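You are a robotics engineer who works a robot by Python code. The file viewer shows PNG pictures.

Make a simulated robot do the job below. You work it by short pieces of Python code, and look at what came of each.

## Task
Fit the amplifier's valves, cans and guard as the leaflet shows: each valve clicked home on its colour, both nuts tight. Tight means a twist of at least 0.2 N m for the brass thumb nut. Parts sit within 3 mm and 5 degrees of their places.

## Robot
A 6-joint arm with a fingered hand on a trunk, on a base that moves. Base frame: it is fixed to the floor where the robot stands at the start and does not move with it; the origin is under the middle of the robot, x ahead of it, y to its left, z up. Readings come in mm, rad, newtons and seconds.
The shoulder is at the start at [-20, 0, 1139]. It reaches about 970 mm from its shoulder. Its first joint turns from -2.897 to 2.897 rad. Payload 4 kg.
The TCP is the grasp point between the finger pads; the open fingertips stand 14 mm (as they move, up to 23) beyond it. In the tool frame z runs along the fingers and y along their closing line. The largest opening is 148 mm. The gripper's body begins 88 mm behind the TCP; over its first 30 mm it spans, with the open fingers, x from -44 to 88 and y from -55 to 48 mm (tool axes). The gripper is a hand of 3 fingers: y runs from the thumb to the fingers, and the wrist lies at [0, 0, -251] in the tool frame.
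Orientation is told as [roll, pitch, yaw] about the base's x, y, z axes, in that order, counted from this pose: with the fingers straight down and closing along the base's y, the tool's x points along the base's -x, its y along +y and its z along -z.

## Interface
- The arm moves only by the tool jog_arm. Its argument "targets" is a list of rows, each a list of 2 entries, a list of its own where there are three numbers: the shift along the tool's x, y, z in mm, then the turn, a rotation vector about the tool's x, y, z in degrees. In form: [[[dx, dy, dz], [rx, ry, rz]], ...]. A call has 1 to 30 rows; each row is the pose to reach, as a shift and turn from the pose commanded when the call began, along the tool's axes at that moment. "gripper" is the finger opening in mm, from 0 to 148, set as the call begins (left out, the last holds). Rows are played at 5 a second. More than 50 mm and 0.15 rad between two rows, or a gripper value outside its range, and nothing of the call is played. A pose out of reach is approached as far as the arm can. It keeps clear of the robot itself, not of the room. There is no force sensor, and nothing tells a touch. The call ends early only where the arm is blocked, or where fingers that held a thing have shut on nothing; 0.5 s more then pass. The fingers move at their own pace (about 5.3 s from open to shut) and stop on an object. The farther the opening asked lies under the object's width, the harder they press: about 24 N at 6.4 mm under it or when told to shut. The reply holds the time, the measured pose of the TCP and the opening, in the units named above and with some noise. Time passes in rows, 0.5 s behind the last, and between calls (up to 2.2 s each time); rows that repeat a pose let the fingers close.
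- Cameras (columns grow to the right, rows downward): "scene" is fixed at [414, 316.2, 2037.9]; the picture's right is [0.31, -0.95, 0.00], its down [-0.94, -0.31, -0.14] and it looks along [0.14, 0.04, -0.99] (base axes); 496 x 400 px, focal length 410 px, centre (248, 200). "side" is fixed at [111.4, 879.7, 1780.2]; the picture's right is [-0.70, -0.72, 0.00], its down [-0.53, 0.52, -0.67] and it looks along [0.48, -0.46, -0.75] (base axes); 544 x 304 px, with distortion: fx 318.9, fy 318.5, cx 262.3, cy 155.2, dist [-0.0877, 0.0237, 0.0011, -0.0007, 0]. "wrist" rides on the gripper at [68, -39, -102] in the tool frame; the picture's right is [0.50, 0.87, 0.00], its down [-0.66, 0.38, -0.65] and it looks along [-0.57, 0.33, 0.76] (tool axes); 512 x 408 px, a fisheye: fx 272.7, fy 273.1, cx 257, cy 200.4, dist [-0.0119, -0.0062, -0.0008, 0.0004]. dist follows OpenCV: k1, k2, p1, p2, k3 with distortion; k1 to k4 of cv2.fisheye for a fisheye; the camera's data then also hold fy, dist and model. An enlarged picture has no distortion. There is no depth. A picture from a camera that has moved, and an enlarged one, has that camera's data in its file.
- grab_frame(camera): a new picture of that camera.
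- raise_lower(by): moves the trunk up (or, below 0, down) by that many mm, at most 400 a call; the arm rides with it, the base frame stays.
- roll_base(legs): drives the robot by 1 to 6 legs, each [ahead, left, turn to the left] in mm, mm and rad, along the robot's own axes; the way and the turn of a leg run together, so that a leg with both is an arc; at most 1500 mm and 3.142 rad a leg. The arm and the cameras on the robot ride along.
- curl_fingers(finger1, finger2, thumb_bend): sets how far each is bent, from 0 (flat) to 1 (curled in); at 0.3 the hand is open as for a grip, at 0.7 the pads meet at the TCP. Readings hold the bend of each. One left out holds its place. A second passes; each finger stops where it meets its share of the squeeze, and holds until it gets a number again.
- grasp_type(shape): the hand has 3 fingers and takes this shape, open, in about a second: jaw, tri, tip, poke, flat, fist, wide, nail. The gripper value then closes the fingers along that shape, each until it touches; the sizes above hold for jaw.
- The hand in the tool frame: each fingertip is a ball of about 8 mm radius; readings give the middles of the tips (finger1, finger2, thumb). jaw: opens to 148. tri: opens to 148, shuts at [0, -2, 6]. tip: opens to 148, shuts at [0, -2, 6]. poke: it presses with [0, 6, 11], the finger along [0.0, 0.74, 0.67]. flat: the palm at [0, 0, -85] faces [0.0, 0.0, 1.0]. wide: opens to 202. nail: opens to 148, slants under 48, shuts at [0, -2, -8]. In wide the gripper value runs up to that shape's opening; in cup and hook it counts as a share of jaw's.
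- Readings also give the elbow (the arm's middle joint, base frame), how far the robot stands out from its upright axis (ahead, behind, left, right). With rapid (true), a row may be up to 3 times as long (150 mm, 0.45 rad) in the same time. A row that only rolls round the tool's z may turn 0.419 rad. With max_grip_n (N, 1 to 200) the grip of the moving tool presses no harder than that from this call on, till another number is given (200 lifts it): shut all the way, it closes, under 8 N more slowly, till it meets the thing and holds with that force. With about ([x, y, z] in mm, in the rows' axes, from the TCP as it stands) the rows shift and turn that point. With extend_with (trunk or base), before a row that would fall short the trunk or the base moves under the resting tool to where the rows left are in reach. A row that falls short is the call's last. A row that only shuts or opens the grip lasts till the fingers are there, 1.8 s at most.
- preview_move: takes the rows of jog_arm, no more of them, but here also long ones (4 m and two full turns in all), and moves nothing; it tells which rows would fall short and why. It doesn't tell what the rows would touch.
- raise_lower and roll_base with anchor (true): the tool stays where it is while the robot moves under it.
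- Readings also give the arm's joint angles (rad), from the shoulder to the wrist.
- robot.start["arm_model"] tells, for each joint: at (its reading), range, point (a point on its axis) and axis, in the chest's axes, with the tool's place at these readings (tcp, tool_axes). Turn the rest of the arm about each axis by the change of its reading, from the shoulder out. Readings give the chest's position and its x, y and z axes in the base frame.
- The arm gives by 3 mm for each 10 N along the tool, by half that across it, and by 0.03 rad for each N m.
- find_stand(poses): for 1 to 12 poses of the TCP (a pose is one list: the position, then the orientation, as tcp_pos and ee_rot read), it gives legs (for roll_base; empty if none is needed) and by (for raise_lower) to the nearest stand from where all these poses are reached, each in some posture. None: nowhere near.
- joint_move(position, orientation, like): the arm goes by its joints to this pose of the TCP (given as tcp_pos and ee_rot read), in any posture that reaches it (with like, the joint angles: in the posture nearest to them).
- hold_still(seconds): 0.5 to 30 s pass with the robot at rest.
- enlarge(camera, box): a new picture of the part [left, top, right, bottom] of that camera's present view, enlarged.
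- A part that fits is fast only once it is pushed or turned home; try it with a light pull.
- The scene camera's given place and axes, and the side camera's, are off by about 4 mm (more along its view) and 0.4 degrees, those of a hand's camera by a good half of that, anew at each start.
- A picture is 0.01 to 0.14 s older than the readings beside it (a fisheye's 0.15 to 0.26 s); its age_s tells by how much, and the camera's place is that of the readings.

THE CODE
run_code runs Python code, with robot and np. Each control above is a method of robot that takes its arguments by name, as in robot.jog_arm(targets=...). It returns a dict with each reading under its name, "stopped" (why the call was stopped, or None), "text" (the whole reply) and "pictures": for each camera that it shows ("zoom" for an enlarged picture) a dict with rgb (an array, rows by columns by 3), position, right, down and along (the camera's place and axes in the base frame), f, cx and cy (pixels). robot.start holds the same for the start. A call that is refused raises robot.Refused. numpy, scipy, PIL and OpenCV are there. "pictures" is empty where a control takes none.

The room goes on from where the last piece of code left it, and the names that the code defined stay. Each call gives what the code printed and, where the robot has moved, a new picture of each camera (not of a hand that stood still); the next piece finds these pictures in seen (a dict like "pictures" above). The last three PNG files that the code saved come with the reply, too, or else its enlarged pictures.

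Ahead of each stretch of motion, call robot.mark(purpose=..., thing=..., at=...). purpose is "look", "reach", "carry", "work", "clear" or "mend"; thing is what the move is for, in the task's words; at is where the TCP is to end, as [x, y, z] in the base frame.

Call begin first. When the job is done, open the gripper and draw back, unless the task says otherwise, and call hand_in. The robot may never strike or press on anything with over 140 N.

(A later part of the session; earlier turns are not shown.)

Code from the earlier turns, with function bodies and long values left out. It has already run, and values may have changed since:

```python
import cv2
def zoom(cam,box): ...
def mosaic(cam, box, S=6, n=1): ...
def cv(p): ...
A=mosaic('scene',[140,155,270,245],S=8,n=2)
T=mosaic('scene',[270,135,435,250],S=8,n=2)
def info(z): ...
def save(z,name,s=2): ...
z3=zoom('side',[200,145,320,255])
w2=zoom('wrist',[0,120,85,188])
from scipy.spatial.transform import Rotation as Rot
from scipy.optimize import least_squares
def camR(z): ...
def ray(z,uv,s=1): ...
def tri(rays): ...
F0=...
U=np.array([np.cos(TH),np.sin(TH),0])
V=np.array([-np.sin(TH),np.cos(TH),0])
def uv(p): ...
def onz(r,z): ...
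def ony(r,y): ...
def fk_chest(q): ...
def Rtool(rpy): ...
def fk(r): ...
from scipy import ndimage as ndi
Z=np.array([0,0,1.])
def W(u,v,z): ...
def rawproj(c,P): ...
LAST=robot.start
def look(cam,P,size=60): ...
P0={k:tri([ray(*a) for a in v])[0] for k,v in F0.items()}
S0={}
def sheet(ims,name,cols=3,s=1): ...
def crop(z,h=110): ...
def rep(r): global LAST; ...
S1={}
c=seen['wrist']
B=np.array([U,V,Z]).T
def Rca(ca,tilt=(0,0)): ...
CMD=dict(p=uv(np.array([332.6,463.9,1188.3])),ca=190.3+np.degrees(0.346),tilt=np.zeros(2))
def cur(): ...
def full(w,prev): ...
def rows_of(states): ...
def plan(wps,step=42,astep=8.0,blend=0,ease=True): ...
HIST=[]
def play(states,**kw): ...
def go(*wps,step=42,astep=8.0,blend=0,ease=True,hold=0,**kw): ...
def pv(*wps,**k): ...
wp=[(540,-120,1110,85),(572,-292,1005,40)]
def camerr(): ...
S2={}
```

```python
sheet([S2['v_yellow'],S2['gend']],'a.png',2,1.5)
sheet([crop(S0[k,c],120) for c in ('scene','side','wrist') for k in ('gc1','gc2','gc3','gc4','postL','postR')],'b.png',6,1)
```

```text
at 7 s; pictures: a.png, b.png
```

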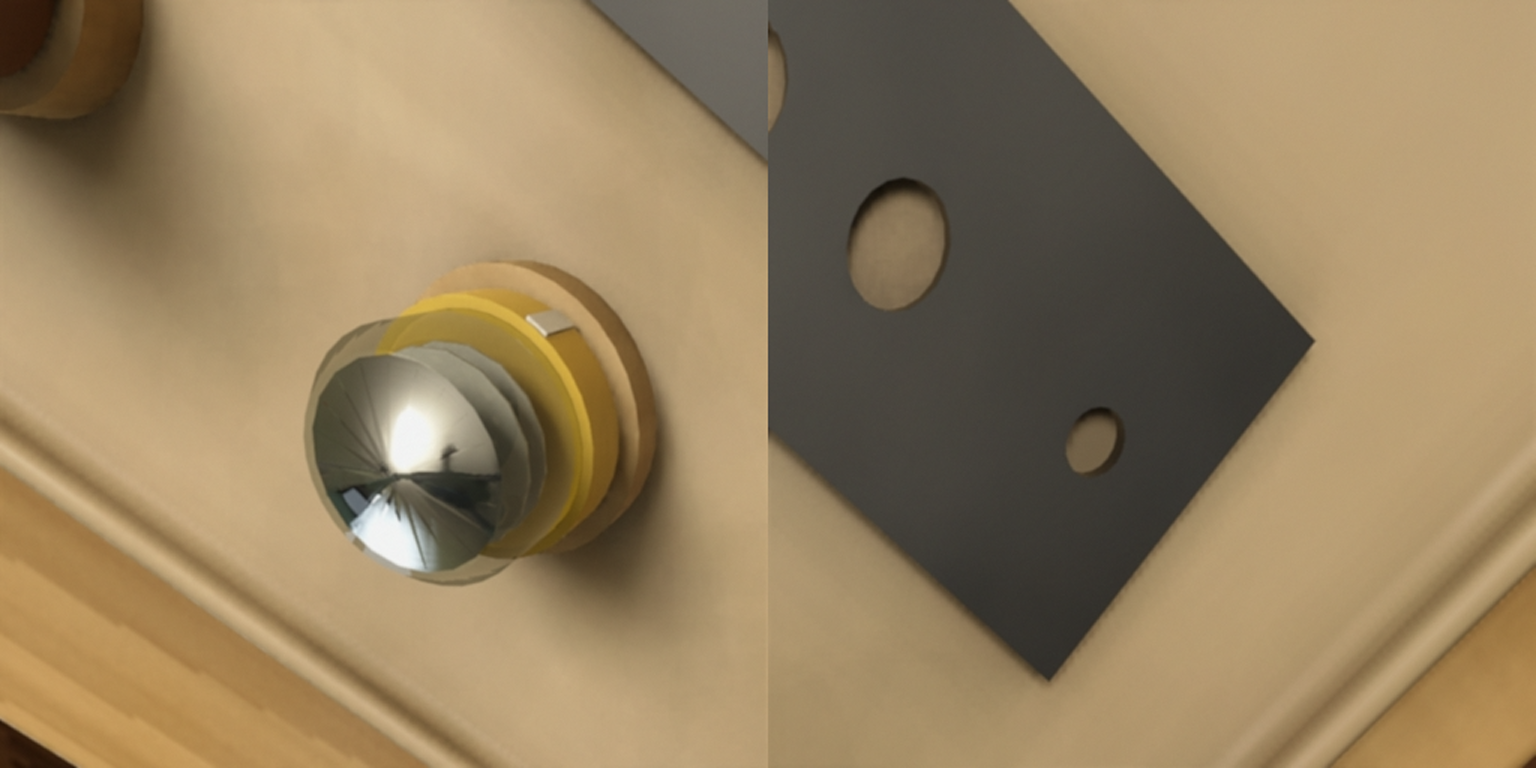

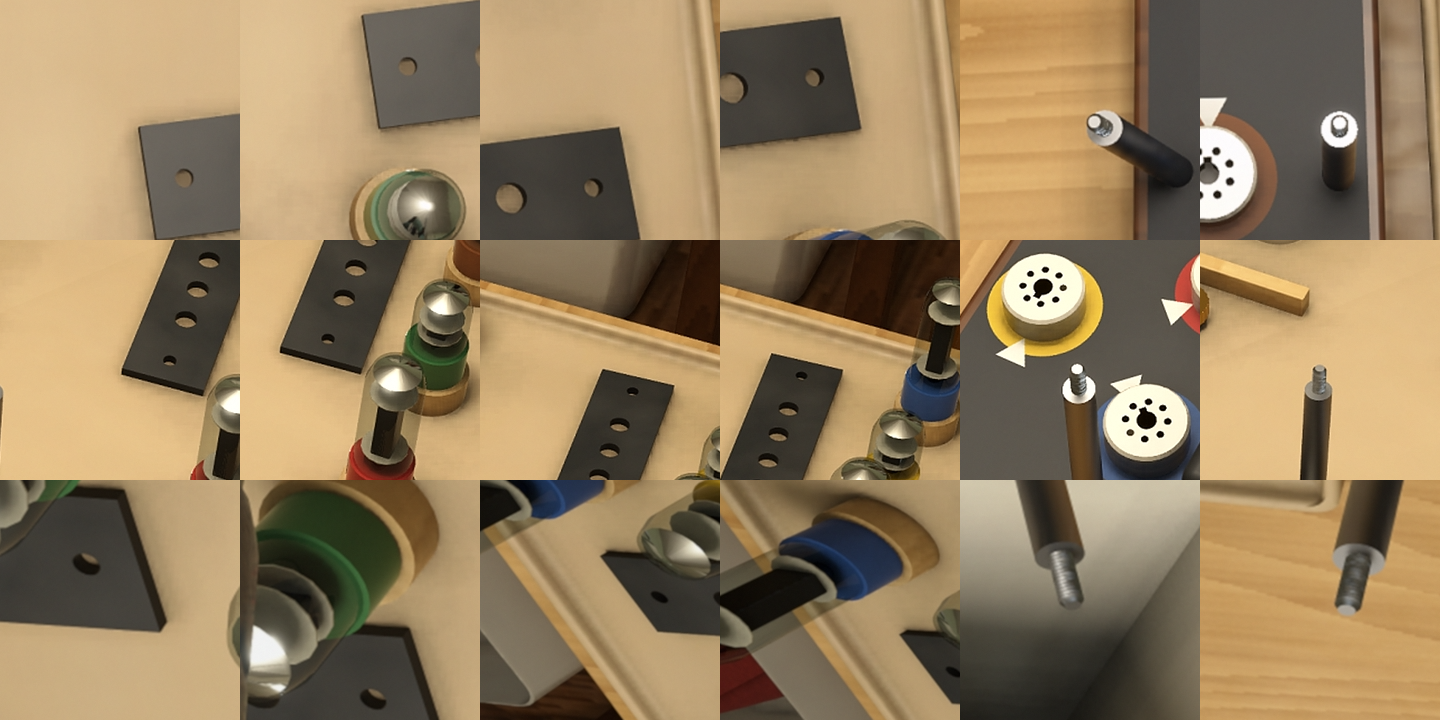

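```python
a_=np.radians(40.85);MR=np.array([[.5,.866025,0],[-.866025*np.cos(a_),.5*np.cos(a_),-np.sin(a_)],[-.866025*np.sin(a_),.5*np.sin(a_),np.cos(a_)]]).T
MP=np.array([67.55,-39,-102.])
CAL={'scene':np.zeros(6),'side':np.zeros(6),'wrist':np.zeros(6)}
def pose(z,cal=None):
    # corrected camera pose in TABLE coords
    cal=cal or CAL
    if '_R' not in z: z['_R']=B.T@camR(z);z['_p']=B.T@np.array(z['position'])
    c=cal[z['cam']];R=z['_R']@cv2.Rodrigues(np.radians(c[3:]))[0];p=z['_p']+z['_R']@c[:3]
    if z['cam']=='wrist' and z['t'] in cal:
        e=cal[z['t']];p=p+e[:3];R=cv2.Rodrigues(np.radians(e[3:]))[0]@R
    return p,R
def tpose(cal=None):
    c=(cal or CAL)['wrist'];return MP+MR@c[:3],MR@cv2.Rodrigues(np.radians(c[3:]))[0]
def proj(z,P,cal=None,ps=None):
    p,R=ps or pose(z,cal);d=(np.atleast_2d(P)-p)@R
    return d[:,:2]/d[:,2:]*z['f']+[z['cx'],z['cy']]
def cray(z,q,s=1,ps=None):
    p,R=ps or pose(z);q=(np.array(q)+.5)/s-.5
    d=R@np.array([(q[0]-z['cx'])/z['f'],(q[1]-z['cy'])/z['f'],1]);return p,d/np.linalg.norm(d)
OBS=[]
def ob(k,z,q,s=1,sig=0.7): OBS.append((k,z,(np.array(q,float)+.5)/s-.5,sig))
for k,v in F0.items():
    for z,q,s in v: ob(k,z,q,s,2.0 if k.startswith('v_') else 0.6)
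for k,q in dict(s_yellow=(282,287),s_green=(810-512,298),s_blue=(1308-1024,327),s_red=(296,855-512),s_brown=(821-512,863-512),postL=(1292-1024,798-512),gc1=(843-512,1345-1024),nut1=(332,1340-1024)).items(): ob(k,S1[k],q,1,1.2)
ob('shL',S1['postL'],(1295-1024,746-512),1,1.2)
ob('nut1',T,(245,189));
ob('gc3',S2['gend'],(1314-768,341),1.5,1.5);ob('gc4',S2['gend'],(1049-768,681),1.5,1.5)
ob('v_blue',S2['v_blue'],(535,860),2,3);ob('v_yellow',S2['v_yellow'],(397,476),1.5,3)
PT={k:uv(v) for k,v in P0.items() if k!='nut2'}
LEVEL=[['s_yellow','s_green','s_blue','s_red','s_brown'],['gc1','gc2','gc3','gc4'],['postL','postR'],['shL','shR'],['can1','can2']]
EXTRA=[]
def BA(verbose=True):
    ts=sorted({z['t'] for k,z,q,s in OBS if z['cam']=='wrist'});cams=['scene','side','wrist']+ts;ks=sorted({o[0] for o in OBS})
    x0=np.r_[np.concatenate([CAL.get(c,np.zeros(6)) for c in cams]),np.concatenate([PT[k] for k in ks])]
    def un(x): return {c:x[6*i:6*i+6] for i,c in enumerate(cams)},{k:x[6*len(cams)+3*i:6*len(cams)+3*i+3] for i,k in enumerate(ks)}
    def res(x):
        cal,pt=un(x);r=[];ps={}
        for k,z,q,s in OBS:
            key=(z['cam'],z['t'] if z['cam']=='wrist' else 0)
            if key not in ps: ps[key]=pose(z,cal)
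            r.append((proj(z,pt[k],ps=ps[key])[0]-q)/s)
        for c in cams:
            r.append(cal[c]/np.array([4,4,8,.4,.4,.4] if c in('scene','side') else [2.2,2.2,3,.22,.22,.22] if c=='wrist' else [.7,.7,.7,.1,.1,.1]))
        for g in LEVEL:
            zz=np.array([pt[k][2] for k in g]);r.append((zz-zz.mean())/.05)
        r.append((pt['postL']-pt['shL'])[:2]/.05);r.append((pt['postR']-pt['shR'])[:2]/.05)
        for f in EXTRA: r.append(f(cal,pt))
        return np.concatenate(r)
    s=least_squares(res,x0,loss='soft_l1',f_scale=2);cal,pt=un(s.x);CAL.update(cal);PT.update(pt)
    sd=np.sqrt(np.diag(np.linalg.pinv(s.jac.T@s.jac)));cs,pss=un(sd)
    rr=s.fun[:2*len(OBS)].reshape(-1,2)
    print('rms',np.sqrt((rr**2).mean()),[(OBS[i][0],OBS[i][1]['cam'],OBS[i][1]['t'],rr[i].round(1)) for i in range(len(OBS)) if np.abs(rr[i]).max()>2.5])
    if verbose:
        for c in cams: print(c,CAL[c].round(2),cs[c].round(2))
        for k in ks: print(k,PT[k].round(1),pss[k].round(1))
BA()
def overlay(z,curves,s=2,ps=None,col=(255,0,0)):
    im=cv2.resize(z['rgb'],None,fx=s,fy=s,interpolation=cv2.INTER_CUBIC)
    for c in curves:
        for q in (proj(z,c,ps=ps)+.5)*s-.5:
            if abs(q).max()<1e4: cv2.circle(im,(int(q[0]*16),int(q[1]*16)),20,col,-1,cv2.LINE_AA,4)
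    return im
def circ(c,r,n=48,ax=(0,0,1),a0=0,a1=360):
    ax=np.array(ax,float);ax/=np.linalg.norm(ax);e1=np.array([1.,0,0])-ax*ax[0];e1/=np.linalg.norm(e1);e2=np.cross(ax,e1)
    a=np.radians(np.linspace(a0,a1,n,endpoint=(a1-a0)<360));return np.array(c)+r*(np.outer(np.cos(a),e1)+np.outer(np.sin(a),e2))
def toolW(p): s=cur();return B@s[:3]+Rca(s[3],s[4:])@np.array(p,float)
TIPV=[]
ims=[]
for t in LAST['fingertips']:
    z=look('wrist',toolW(t),32);TIPV.append((z,np.array(t)));ps=tpose()
    ims.append(overlay(z,[circ(t,8,ax=np.array(t)-ps[0]),[t]],1,ps))
sheet(ims,'a.png',3,1)
```

```text
rms 0.5815714004019035 []
scene [-0.66 -1.86 -1.61  0.36 -0.37  0.12] [2.22 2.7  3.7  0.14 0.11 0.15]
side [-3.57  0.21 -8.62  0.17 -0.26  0.03] [2.69 2.41 4.16 0.1  0.13 0.18]
wrist [-1.03 -2.11 -1.66  0.1  -0.14 -0.03] [1.14 1.76 2.03 0.13 0.13 0.12]
0 [ 0.42 -0.02  0.01  0.06  0.01 -0.03] [0.67 0.62 0.59 0.08 0.08 0.07]
1.9 [-0.55 -0.2   0.08 -0.07 -0.03 -0.02] [0.68 0.64 0.57 0.08 0.09 0.08]
7.1 [-0.02  0.11 -0.15  0.02 -0.    0.04] [0.69 0.7  0.67 0.1  0.1  0.1 ]
can1 [780.8 -89.7 936.6] [1.4 1.1 3.1]
can2 [ 776.6 -280.8  936.6] [1.6 1.5 3.1]
gc1 [650.8 -24.  859.8] [1.  0.8 3.2]
gc2 [606.8 -28.  859.8] [0.9 0.7 3.2]
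gc3 [ 677.6 -308.8  859.8] [1.3 1.4 3.2]
gc4 [ 633.6 -312.6  859.8] [1.2 1.4 3.2]
nut1 [794.7   2.8 869.6] [1.6 1.1 3.4]
postL [ 657.3  408.1 1026.5] [1.4 1.7 2.8]
postR [ 656.6  150.2 1026.5] [1.1 1.  2.8]
s_blue [657.5 359.9 915.5] [1.4 1.5 3.1]
s_brown [656.6 198.8 915.5] [1.2 1.  3.1]
s_green [727.4 236.8 915.5] [1.4 1.2 3.1]
s_red [657.1 279.3 915.5] [1.3 1.3 3.1]
s_yellow [727.9 321.2 915.5] [1.6 1.5 3.1]
shL [ 657.3  408.1 1012.6] [1.4 1.7 2.8]
shR [ 656.6  150.2 1012.6] [1.1 1.  2.8]
v_blue [ 575.3 -289.4  958.9] [1.1 1.3 3. ]
v_brown [ 572.3 -116.   965.6] [1.  1.3 3.7]
v_green [571.5 -32.8 929.2] [1.  1.1 3.8]
v_red [569.6  52.6 959.6] [1.  0.9 3.1]
v_yellow [ 574.2 -203.4  927.9] [1. 1. 3.]
at 7 s; pictures: a.png
```

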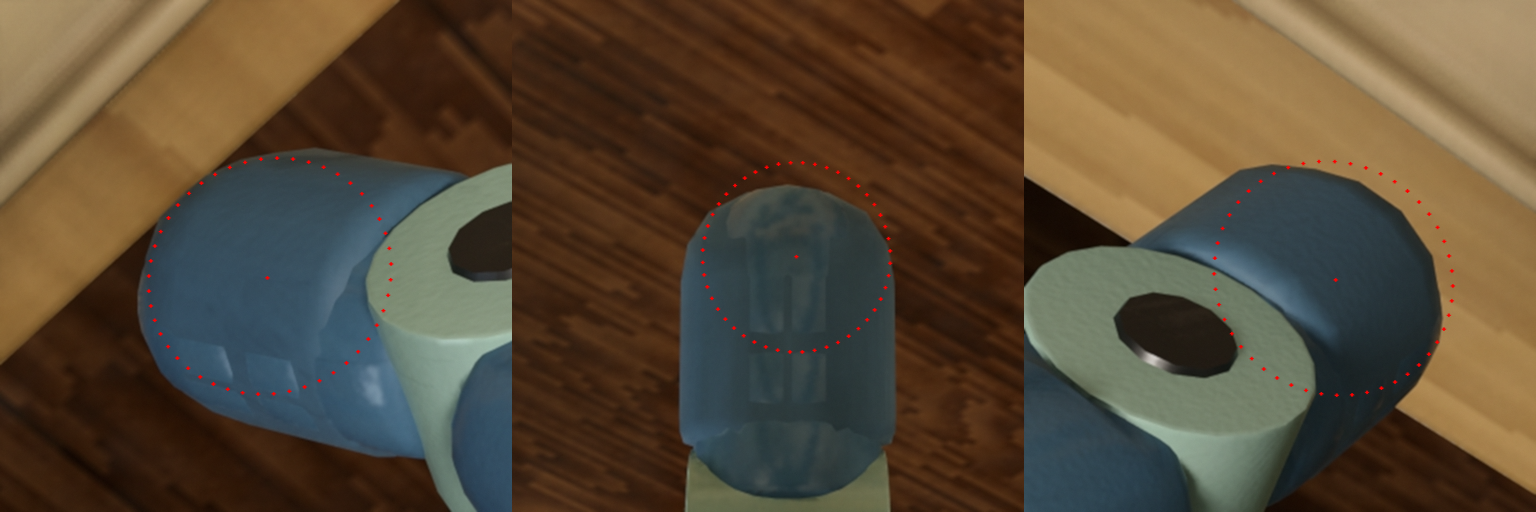

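```python
def tipcon(cal,pt):
    ps=tpose(cal);r=42.9
    T3=[np.array([r*.866025,r*.5,6]),np.array([-r*.866025,r*.5,6]),np.array([0,-r,6])]
    q=[proj(TIPV[i][0],T3[i],ps=ps)[0] for i in range(3)]
    return np.array([(q[1][0]-275.5)/2,((q[0][0]-(138+120))+(q[2][0]-(1442-1024-118)))/2/3,(q[0][1]-280)/12,(q[2][1]-282)/12])
EXTRA[:]=[tipcon];BA(False);print(CAL['wrist'],PT['v_blue'],PT['s_blue'],PT['gc1'])
c=PT['v_blue'][:2]
def vmodel(c,z0=856.): return [circ([*c,z0],20.5),circ([*c,z0+17],20.5),circ([*c,z0+17],16.5),circ([*c,z0+42],16.5),circ([*c,z0+92],14.5)]
sheet([overlay(S2['v_blue'],vmodel(c),2)],'a.png',1)
sheet([overlay(S0['v_blue','side'],vmodel(c),3)[:,500:1200],overlay(S0['v_blue','scene'],vmodel(c),3)[150:1050,400:1100]],'b.png',2)
```

```text
rms 0.5804051607907191 []
[-0.251 -2.103 -1.994  0.083 -0.129 -0.056] [ 575.675 -289.94   958.591] [657.792 360.839 915.14 ] [651.247 -23.92  859.308]
at 7 s; pictures: a.png, b.png
```

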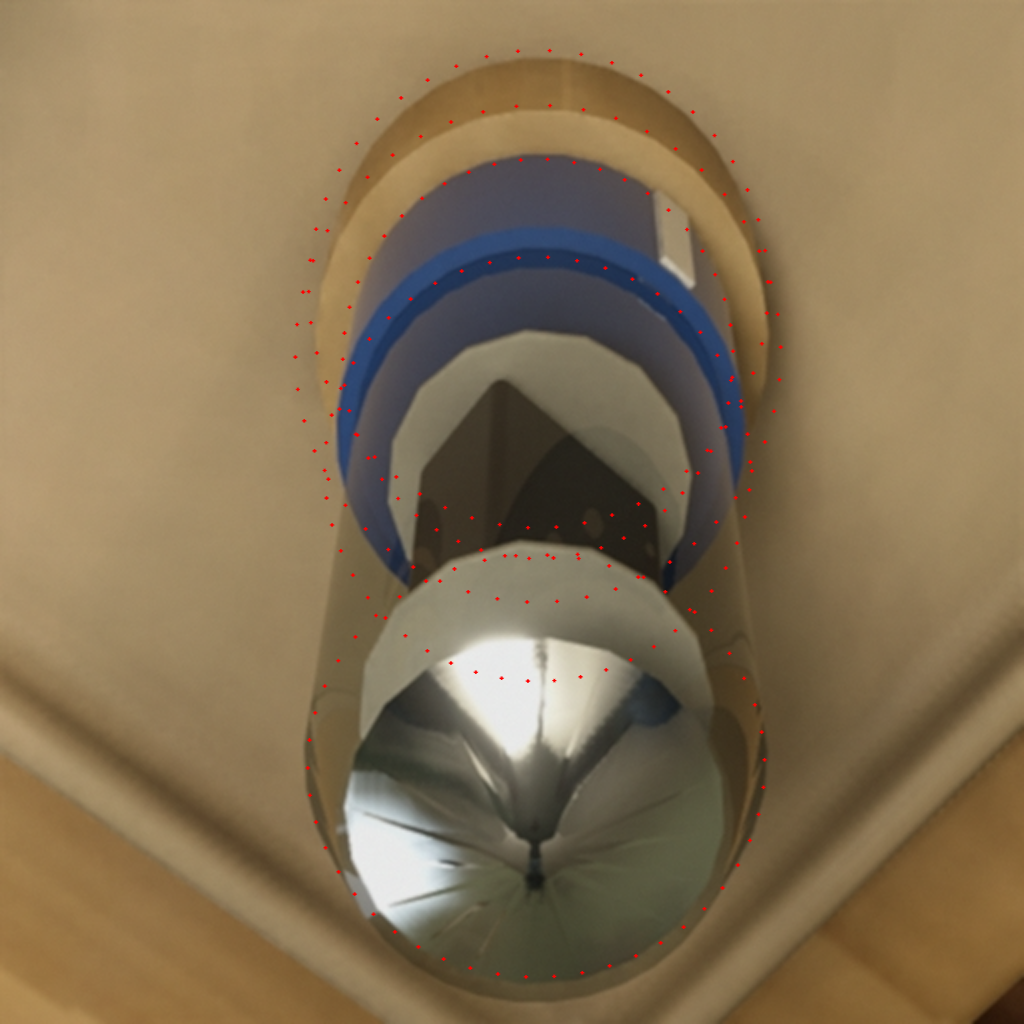

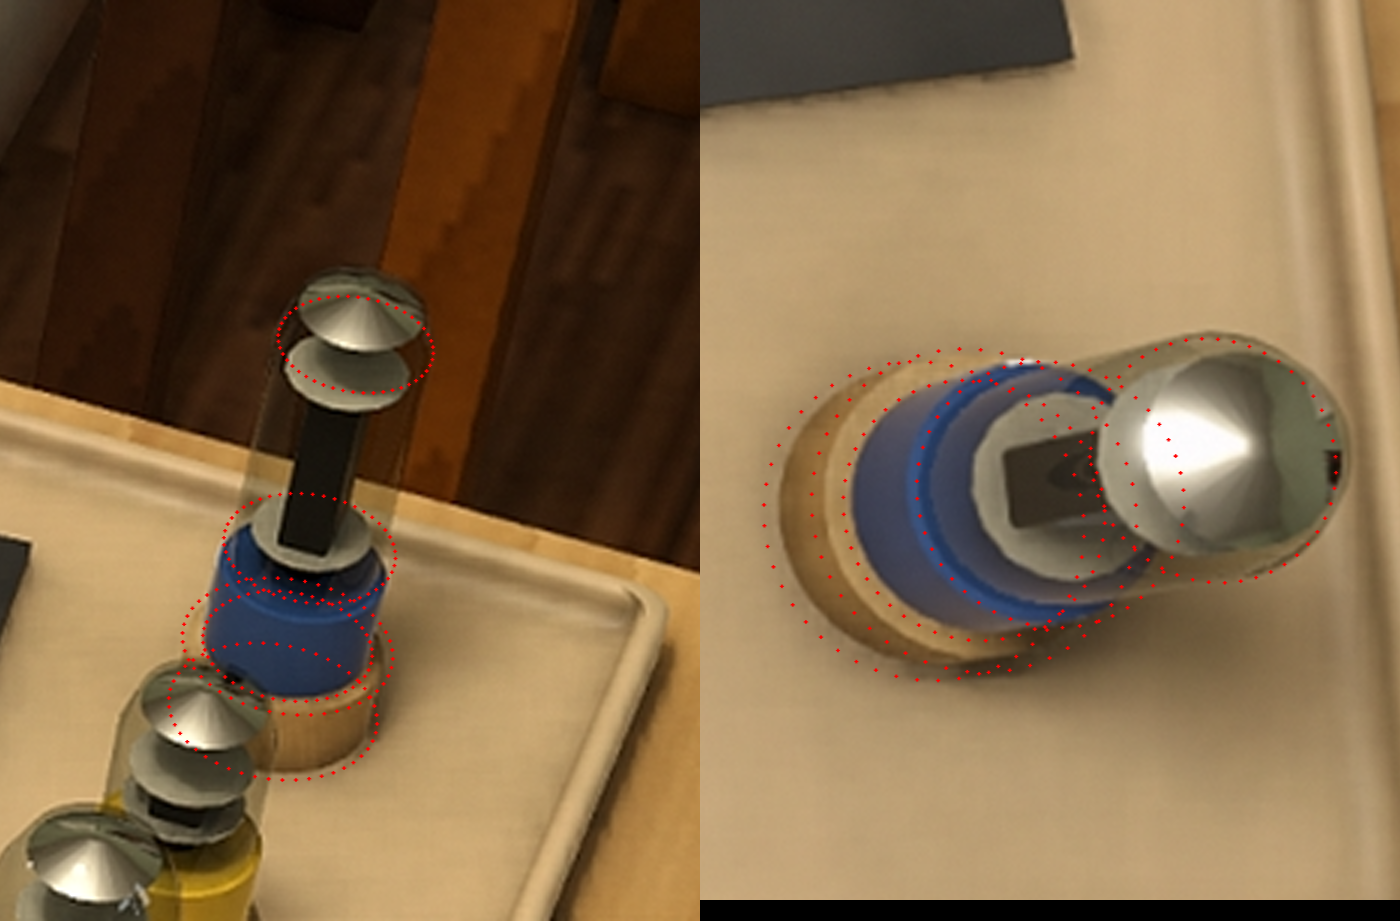

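```python
def lab(z):
    if '_lab' not in z: z['_lab']=cv2.GaussianBlur(cv2.cvtColor(z['rgb'].astype(np.float32)/255,cv2.COLOR_RGB2Lab),(0,0),0.8)
    return z['_lab']
def edges(z,q,rng):
    t=np.gradient(q,axis=0);t/=np.linalg.norm(t,axis=1)[:,None]+1e-9;n=np.c_[-t[:,1],t[:,0]]
    s=np.arange(-rng-1,rng+1.01,.25);im=lab(z);prof=0
    for o in(-1,0,1):
        X=q[:,None,:]+s[None,:,None]*n[:,None,:]+o*t[:,None,:]
        prof=prof+cv2.remap(im,X[...,0].astype(np.float32),X[...,1].astype(np.float32),cv2.INTER_CUBIC,borderMode=cv2.BORDER_REPLICATE)/3
    g=np.linalg.norm(ndi.gaussian_filter1d(prof,2,axis=1,order=1),axis=2)*4
    pk=(g>=np.roll(g,1,1))&(g>=np.roll(g,-1,1))&(abs(s)<=rng)[None]
    sc=np.sqrt(g)*pk*np.exp(-.5*(s/(rng*.8))**2);i=sc.argmax(1);gi=g[np.arange(len(q)),i]
    H_,W_=im.shape[:2];ok=(sc.max(1)>0)&(gi>.7)&(q[:,0]>2)&(q[:,0]<W_-3)&(q[:,1]>2)&(q[:,1]<H_-3)
    return q+s[i][:,None]*n,n,ok
def efit(model,x0,rngs=(10,6,3,2),prior=None,show=None,s=2,cols=3):
    # model(x)-> list of (view, pts3d, pose)
    x=np.array(x0,float)
    for rng in rngs:
        E=[edges(z,proj(z,P,ps=ps),rng*(1 if z['cam']=='wrist' else .6)+.3) for z,P,ps in model(x)]
        def res(x):
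            r=[(((proj(z,P,ps=ps)-e)*n).sum(1)/(1. if z['cam']=='wrist' else .5))[ok] for (z,P,ps),(e,n,ok) in zip(model(x),E)]
            if prior: r.append(prior(x))
            return np.concatenate(r)
        so=least_squares(res,x,loss='cauchy',f_scale=max(.7,rng/4));x=so.x
    sd=np.sqrt(np.diag(np.linalg.pinv(so.jac.T@so.jac)))
    print('fit',x.round(2),'sd',sd.round(2),'med',np.median(abs(so.fun)).round(2),'n',len(so.fun))
    if show:
        vs={}
        for z,P,ps in model(x): vs.setdefault(id(z),[z,[],ps])[1].append(P)
        ims=[]
        for z,Ps,ps in vs.values():
            q=proj(z,np.concatenate(Ps),ps=ps);c=(q.min(0)+q.max(0))/2;h=max(30,(q.max(0)-q.min(0)).max()*.65);k=500/(2*h)
            zz=dict(z);zz['rgb']=cv2.warpAffine(z['rgb'],np.array([[k,0,250-k*c[0]],[0,k,250-k*c[1]]]),(500,500),flags=cv2.INTER_CUBIC)
            zz.update(f=z['f']*k,cx=(z['cx']-c[0])*k+250,cy=(z['cy']-c[1])*k+250);ims.append(overlay(zz,Ps,1,ps))
        sheet(ims,show,min(cols,len(ims)))
    return x
def near(ps,c,r,half=80,ax=(0,0,1),n=30,off=0):
    d=ps[0]-np.array(c);a=np.degrees(np.arctan2(d[1],d[0]))+off
    return circ(c,r,n,ax,a-half,a+half)
views=[S2['v_blue'],S0['v_blue','side'],S0['v_blue','scene'],w2];pss=[pose(z) for z in views]
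def m(x):
    u,v,z0,z1_,z2_,rh,rb=x;o=[]
    for z,ps in zip(views,pss):
        for zz,r in ((z0,rh),(z1_,rh),(z1_,rb),(z2_,rb)): o.append((z,near(ps,[u,v,zz],r),ps))
    return o
xv=efit(m,[575.5,-290,856,871,891,19,16],show='a.png',cols=2)
```

```text
fit [ 576.47 -289.71  856.38  873.26  892.35   19.21   16.16] sd [0.04 0.05 0.15 0.13 0.12 0.05 0.05] med 0.93 n 458
at 7 s; pictures: a.png
```

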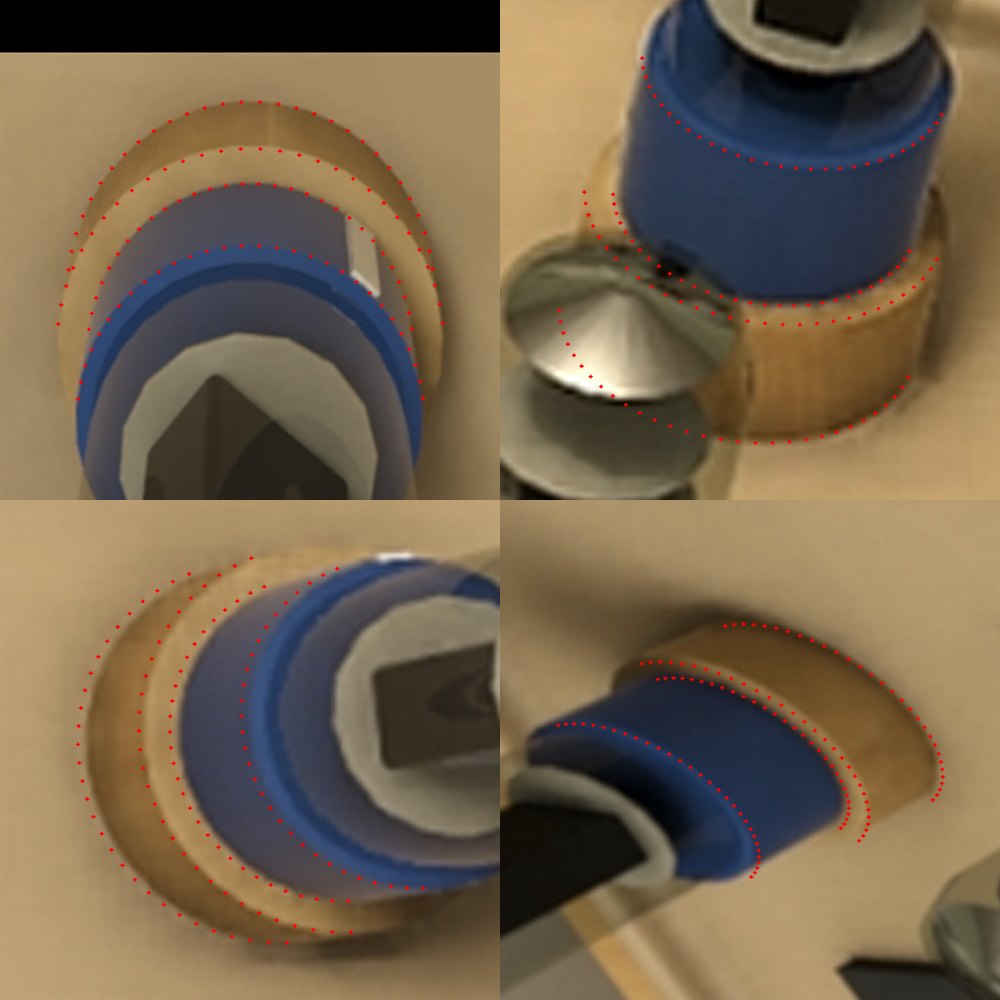

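```python
def ortho(z,c,half,zz,res=5,ps=None):
    # top view in table coords: up=+u, right=-v
    hu,hv=(half,half) if np.isscalar(half) else half
    uu=c[0]+hu-(np.arange(int(2*hu*res))+.5)/res;vv=c[1]+hv-(np.arange(int(2*hv*res))+.5)/res
    G=np.stack([*np.meshgrid(uu,vv,indexing='ij'),np.full((len(uu),len(vv)),zz)],-1)
    q=proj(z,G.reshape(-1,3),ps=ps).reshape(len(uu),len(vv),2).astype(np.float32)
    return cv2.remap(z['rgb'],q[...,0],q[...,1],cv2.INTER_CUBIC)
def seg(a,b,n=20): return np.linspace(a,b,n)
def boxc(u0,u1,v0,v1,z0,z1_):
    o=[]
    for zz in(z0,z1_): o+=[seg([u0,v0,zz],[u1,v0,zz]),seg([u1,v0,zz],[u1,v1,zz]),seg([u1,v1,zz],[u0,v1,zz]),seg([u0,v1,zz],[u0,v0,zz])]
    return o+[seg([a,b,z0],[a,b,z1_]) for a in(u0,u1) for b in(v0,v1)]
bx=boxc(587,624,245,314,902,972)+boxc(587.5,624.5,330,399,902,972)
sheet([overlay(z3,bx,3)],'a.png',1);sheet([overlay(A,bx,1),overlay(S1['s_red'],bx,1)],'b.png',2)
def sockfit(z,c,ang,ps=None,free_z=False,rp=8.73):
    g=cv2.GaussianBlur(z['rgb'].astype(np.float32).mean(2),(0,0),.7)
    ps=ps or pose(z);x=np.array([c[0],c[1],ang,rp])
    for it in range(3):
        im=ortho(z,x,16,c[2],10,ps).astype(float).mean(2);white=np.percentile(im[40:280,40:280],75)
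        lb,n=ndi.label(im<white*.68);pts=[]
        for i in range(1,n+1):
            m_=lb==i;ar=m_.sum()/100
            if 3.5<ar<13:
                y_,x_=ndi.center_of_mass(m_);p=np.array([x[0]+16-(y_+.5)/10,x[1]+16-(x_+.5)/10])
                if (4 if it==0 else 7.5)<np.linalg.norm(p-x[:2])<(13 if it==0 else 10): pts.append(p)
        pts=np.array(pts)
        if len(pts)<3: return None
        def res(y):
            a=np.radians(y[2]+22.5+45*np.arange(8));M=y[:2]+y[3]*np.c_[np.cos(a),np.sin(a)]
            d=pts[:,None]-M[None];i=np.linalg.norm(d,axis=2).argmin(1);return d[np.arange(len(pts)),i].ravel()
        if it==0:
            x[:2]=least_squares(lambda y:np.linalg.norm(pts-y,axis=1)-rp,x[:2],loss='soft_l1',f_scale=.2).x
        s=least_squares(res,x,loss='soft_l1',f_scale=.1);x=s.x
    return x,len(pts),np.abs(s.fun).max()
KEY=dict(blue=-45,red=45,brown=0,yellow=90,green=-90)
for c in KEY:
    k='s_'+c
    for z in (A,S0[k,'scene'],S0[k,'side'],S0[k,'wrist'],S1[k]): print(c,z['cam'],z['t'],sockfit(z,PT[k],KEY[c]))
o,d=cray(S2['v_blue'],(677,269),2);print('stripe',onz((o,d),891.5)-[576.47,-289.71,0])
```

```text
blue scene 0 (array([657.804, 360.844, -45.13 ,   8.782]), 8, np.float64(0.026798508040315028))
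blue scene 0.0 (array([657.851, 360.949, -45.19 ,   8.764]), 8, np.float64(0.04950581933479725))
blue side 0.0 (array([657.293, 361.026, -45.168,   8.788]), 8, np.float64(0.027067707144681208))
blue wrist 0.0 None
blue wrist 1.9 (array([657.54 , 360.668, -45.077,   8.766]), 6, np.float64(0.013693771505018049))
red scene 0 (array([657.558, 280.094,  44.768,   8.77 ]), 8, np.float64(0.023002012911888414))
red scene 0.0 (array([657.476, 280.058,  44.828,   8.797]), 8, np.float64(0.03690301194569656))
red side 0.0 (array([657.204, 280.154,  44.891,   8.789]), 8, np.float64(0.024803755470657052))
red wrist 0.0 None
red wrist 1.9 (array([657.449, 279.997,  44.912,   8.773]), 6, np.float64(0.00870550752449617))
brown scene 0 (array([657.313, 199.321,  -0.138,   8.789]), 8, np.float64(0.03169285833644153))
brown scene 0.0 (array([657.204, 199.259,  -0.169,   8.796]), 8, np.float64(0.03322742272499113))
brown side 0.0 (array([656.967, 199.346,  -0.168,   8.786]), 8, np.float64(0.02411848328358701))
brown wrist 0.0 None
brown wrist 1.9 (array([657.299, 199.221,  -0.062,   8.772]), 6, np.float64(0.01336973769184624))
yellow scene 0 (array([728.372, 322.281,  89.736,   8.787]), 8, np.float64(0.0259504384102911))
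yellow scene 0.0 (array([728.433, 322.403,  89.826,   8.78 ]), 8, np.float64(0.0353405066212531))
yellow side 0.0 (array([727.924, 322.352,  89.816,   8.795]), 8, np.float64(0.02608510422942345))
yellow wrist 0.0 (array([728.364, 322.379,  89.786,   8.785]), 8, np.float64(0.021451596892745783))
yellow wrist 1.9 (array([727.935, 322.168,  89.85 ,   8.762]), 8, np.float64(0.02086101769009474))
green scene 0 (array([728.119, 237.463, -90.18 ,   8.793]), 8, np.float64(0.023013854395145472))
green scene 0.0 (array([728.022, 237.391, -90.123,   8.791]), 8, np.float64(0.04099099165603093))
green side 0.0 (array([727.708, 237.614, -90.133,   8.794]), 8, np.float64(0.033881674024144104))
green wrist 0.0 (array([728.051, 237.425, -90.208,   8.78 ]), 8, np.float64(0.021654733541595306))
green wrist 1.9 (array([727.862, 237.485, -90.053,   8.758]), 8, np.float64(0.01873445461819756))
stripe [ 16.481   0.433 891.5  ]
at 7 s; pictures: a.png
```

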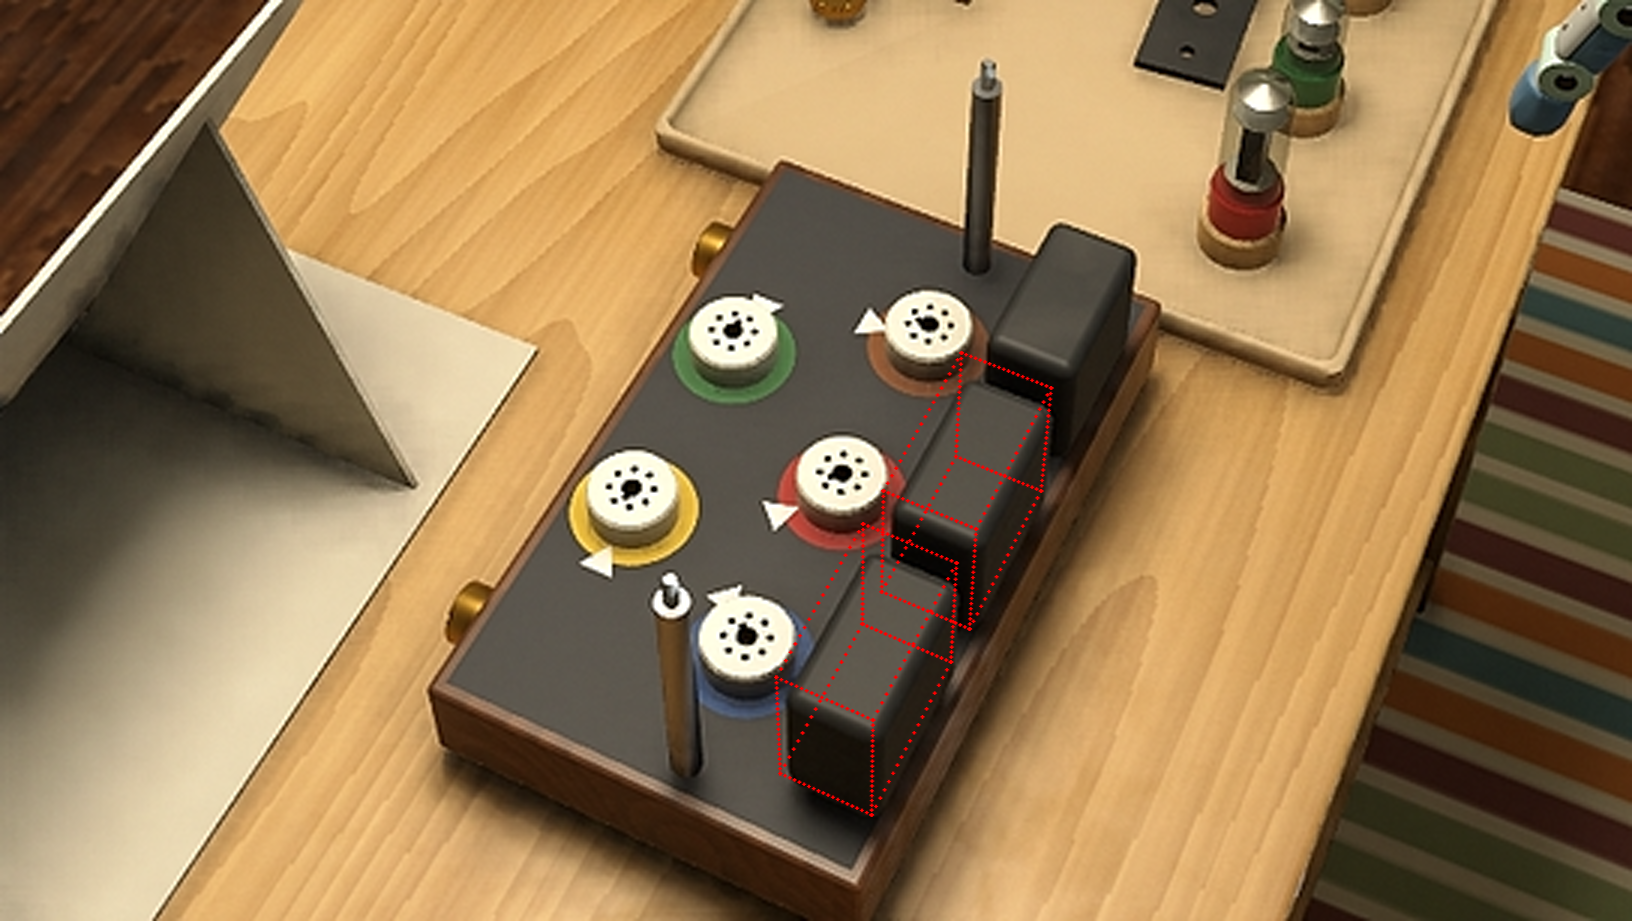

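```python
r=go((574.0,-290.3,942),step=22,gripper=42);camerr()
S3={}
S3['v_blue']=look('wrist',W(576,-290,905),75)
S3['v_yellow']=look('wrist',W(574,-203,900),80)
S3['gend']=look('wrist',W(650,-305,862),70)
sheet([S3['v_blue'],S3['v_yellow'],S3['gend']],'b.png',3,1)
views=[S3['v_blue']];pss=[pose(z) for z in views]
x=efit(m,xv,show='a.png',prior=lambda x:(x[2:]-xv[2:])/np.array([.1,.1,.1,.1,.1]))
```

```text
t 8.5 stop None tcp uv [ 576.859 -290.138  940.6  ] rot [   0.      -0.115 -150.23 ] w 41.8 fk uv [ 577.738 -289.016  941.47 ] q [0.644, 0.49, 0.0, 1.847, 0.105, 0.716, 0.677]
   cmd [ 574.  -290.3  942.    40.     0.     0. ] err [ 2.859  0.162 -1.4  ] tips [[25.4, 14.3, 5.7], [-24.7, 14.1, 6.2], [0.4, -29.1, 6.5]]
cam err [4.96  0.849 0.3  ] rot err (table, deg) [0.015 0.188 0.099]
fit [ 575.56 -288.73  856.39  873.26  892.34   19.16   16.67] sd [0.14 0.12 0.1  0.1  0.1  0.1  0.14] med 1.04 n 77
at 8 s; pictures: scene, wrist, side, b.png, a.png
```

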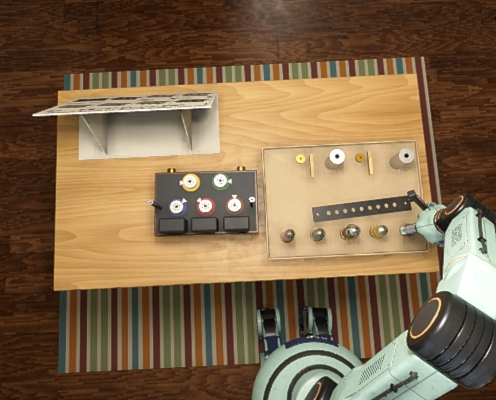

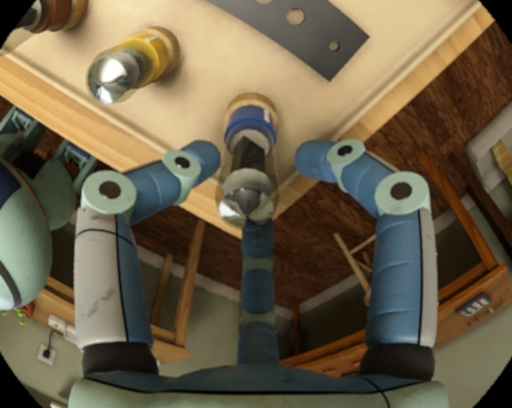

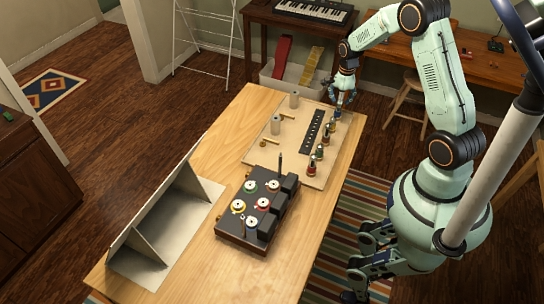

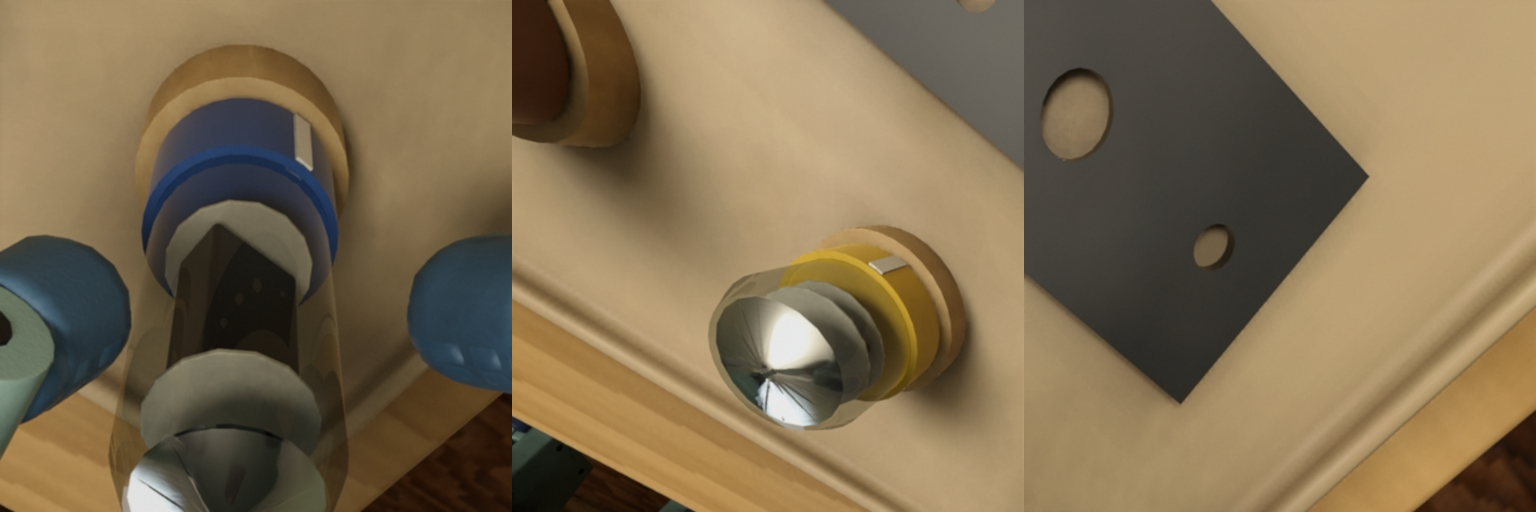

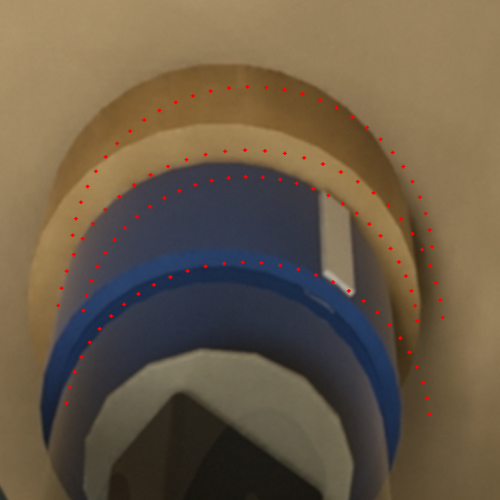

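```python
ob('gc3',S3['gend'],(1369-1024,176),1,1.2);ob('gc4',S3['gend'],(1181-1024,404),1,1.2);ob('v_yellow',S3['v_yellow'],(767-512,374),1,3)
BA(False);print({k:v.round(2) for k,v in CAL.items()})
def tcp_of(z,cal=None):
    p,R=pose(z,cal);mp,mr=tpose(cal);Rt=R@mr.T;return p-Rt@mp,Rt
views=[S3['v_blue'],S2['v_blue'],S0['v_blue','side']];pss=[pose(z) for z in views]
xv=efit(m,xv,rngs=(14,8,4,2,2),show='a.png')
print(tcp_of(S3['v_blue'])[0],tcp_of(S2['v_blue'])[0])
for h in HIST: print(h[2]['chest position'],h[2]['chest axes'],h[2]['robot x, y, heading'],h[2]['trunk travel left (down, up)'])
print(robot.preview_move(targets=[[[0,0,0],[0,0,0]]])['text'],toolW([0,0,6]))
```

```text
rms 0.632821128992021 []
{'scene': array([-1.19, -1.9 ,  0.85,  0.33, -0.41,  0.04]), 'side': array([-2.85,  0.67, -6.64,  0.17, -0.29, -0.05]), 'wrist': array([-0.22, -2.23, -1.12,  0.06, -0.14, -0.08]), 0: array([ 0.56, -0.07,  0.09,  0.07, -0.01,  0.  ]), 1.9: array([-0.56, -0.21,  0.26, -0.08, -0.03, -0.01]), 7.1: array([-0.12,  2.95,  0.31,  0.14, -0.01,  0.07]), 8.5: array([ 0.01, -1.76, -0.76, -0.09,  0.01, -0.09])}
fit [ 576.13 -288.79  855.69  873.38  892.22   17.99   15.77] sd [0.06 0.07 0.17 0.14 0.13 0.08 0.07] med 0.81 n 237
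[ 578.625 -291.354  941.81 ] [ 574.249 -288.221 1004.581]
[141.8, 51.2, 1141.9] [[0.9336, 0.3383, -0.1179], [-0.3407, 0.9402, 0.0001], [0.1109, 0.0401, 0.993]] [191.2, 70.2, 0.343] [-287.0, 30.0]
[141.7, 51.3, 1141.9] [[0.9336, 0.3383, -0.1178], [-0.3407, 0.9402, 0.0], [0.1108, 0.0402, 0.993]] [191.2, 70.2, 0.343] [-287.0, 30.0]
every row is in reach
fingertips at the last pose, as now bent (base frame): [[668.0, -80.0, 936.0], [625.0, -105.0, 936.0], [625.0, -54.0, 936.0]] [638.263 -79.816 936.   ]
at 8 s; pictures: scene, wrist, side, a.png
```

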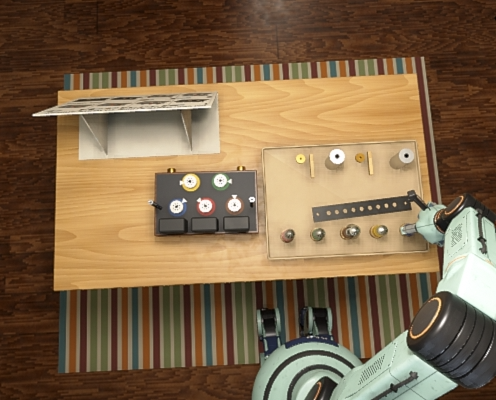

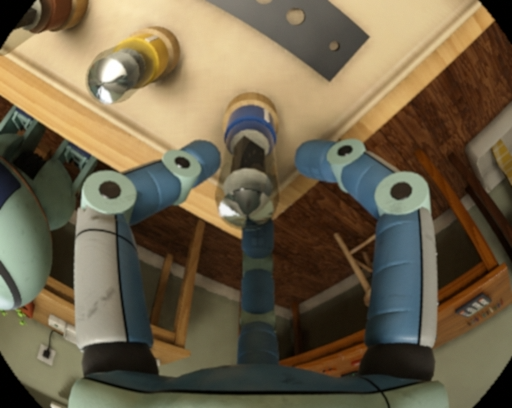

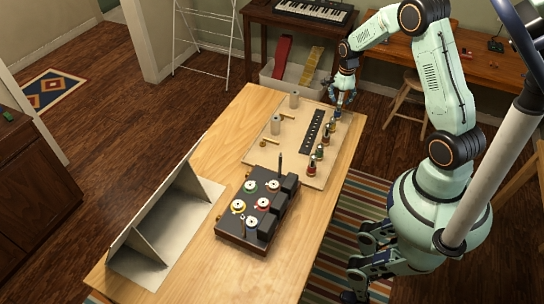

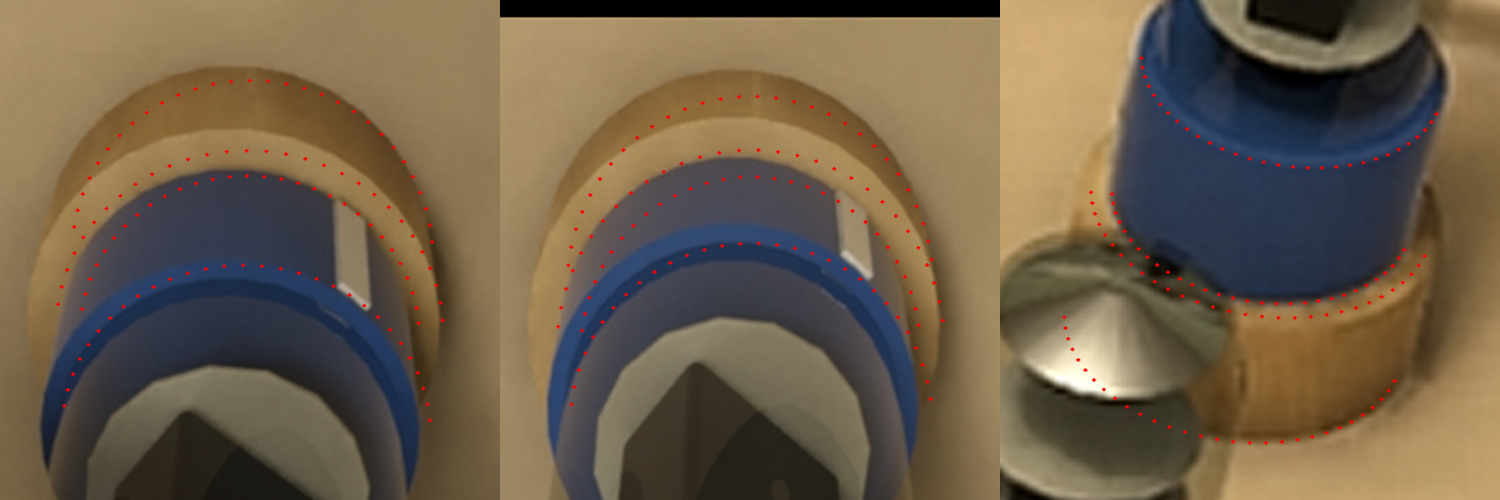

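```python
S3['side']=look('side',W(572,-292,990),300)
def handpts(z,e=True):
    cal=dict(CAL)
    if not e: cal.pop(z['t'])
    p,R=tcp_of(z,cal);return p,R
# warp the earlier side picture of the hand by the motion each hypothesis gives
za,zb=S2['side'],S3['side']
for e in (True,False):
    (pa,Ra),(pb,Rb)=handpts(S2['v_blue'],e),handpts(S3['v_blue'],e)
    for name,t in (('cam',[78,-45,-112]),('body',[0,-40,-115])):
        qa=proj(za,pa+Ra@np.array(t))[0];qb=proj(zb,pb+Rb@np.array(t))[0]
        k=np.linalg.norm(pa+Ra@np.array(t)-pose(za)[0])/np.linalg.norm(pb+Rb@np.array(t)-pose(za)[0])
        def patch(z,q,s,h): return cv2.warpAffine(z['rgb'],np.array([[s,0,h-s*q[0]],[0,s,h-s*q[1]]]),(2*h,2*h),flags=cv2.INTER_CUBIC)
        tp=patch(za,qa,5*k,70 if name=='cam' else 120);im=patch(zb,qb,5,tp.shape[0]//2+50)
        cc=cv2.matchTemplate(im,tp,cv2.TM_CCOEFF_NORMED);_,mx,_,loc=cv2.minMaxLoc(cc)
        print(e,name,(np.array(loc)-50)/5,mx,'px per mm v',proj(zb,pb+[0,1,100])[0]-proj(zb,pb+[0,0,100])[0],'z',proj(zb,pb+[0,0,101])[0]-proj(zb,pb+[0,0,100])[0])
print(za['age_s'],zb['age_s'],S2['v_blue']['age_s'],S3['v_blue']['age_s'])
zz=look('wrist',W(650,-305,862),70);print(info(zz),info(S3['gend']))
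print(cv2.phaseCorrelate(zz['rgb'].mean(2),S3['gend']['rgb'].mean(2)))
save(zb,'a.png',3);sheet([zz,S3['gend']],'b.png',2)
```

```text
True cam [-0.8  1.6] 0.8887275457382202 px per mm v [-0.304  0.562] z [ 0.2   -0.888]
True body [-0.6  1.2] 0.9891002774238586 px per mm v [-0.304  0.562] z [ 0.2   -0.888]
False cam [ 0.4 -0.2] 0.8896572589874268 px per mm v [-0.305  0.563] z [ 0.2   -0.889]
False body [ 0.4 -0.4] 0.9865496158599854 px per mm v [-0.305  0.563] z [ 0.2   -0.889]
0.107 0.042 0.201 0.203
{'position': array([ 682. ,  -10. , 1044.3]), 'right': array([ 0.864, -0.503, -0.002]), 'down': array([-0.378, -0.653,  0.656]), 'along': array([-0.331, -0.566, -0.755]), 'f': 852.1, 'cx': -94.5, 'cy': 809.0, 'age_s': 0.203, 'rgb': (512, 512, 3), 'cam': 'wrist', 't': 8.5} {'position': array([ 682. ,  -10. , 1044.3]), 'right': array([ 0.864, -0.503, -0.002]), 'down': array([-0.378, -0.653,  0.656]), 'along': array([-0.331, -0.566, -0.755]), 'f': 852.1, 'cx': -94.5, 'cy': 809.0, 'age_s': 0.203, 'rgb': (512, 512, 3), 'cam': 'wrist', 't': 8.5, '_R': array([[ 0.644, -0.576, -0.503],
       [-0.765, -0.487, -0.421],
       [-0.002,  0.656, -0.755]]), '_p': array([ 638.712, -239.314, 1044.3  ])}
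((0.0003816277571786486, 0.006164008856757164), 1.0618226943333449)
at 8 s; pictures: a.png, b.png
```

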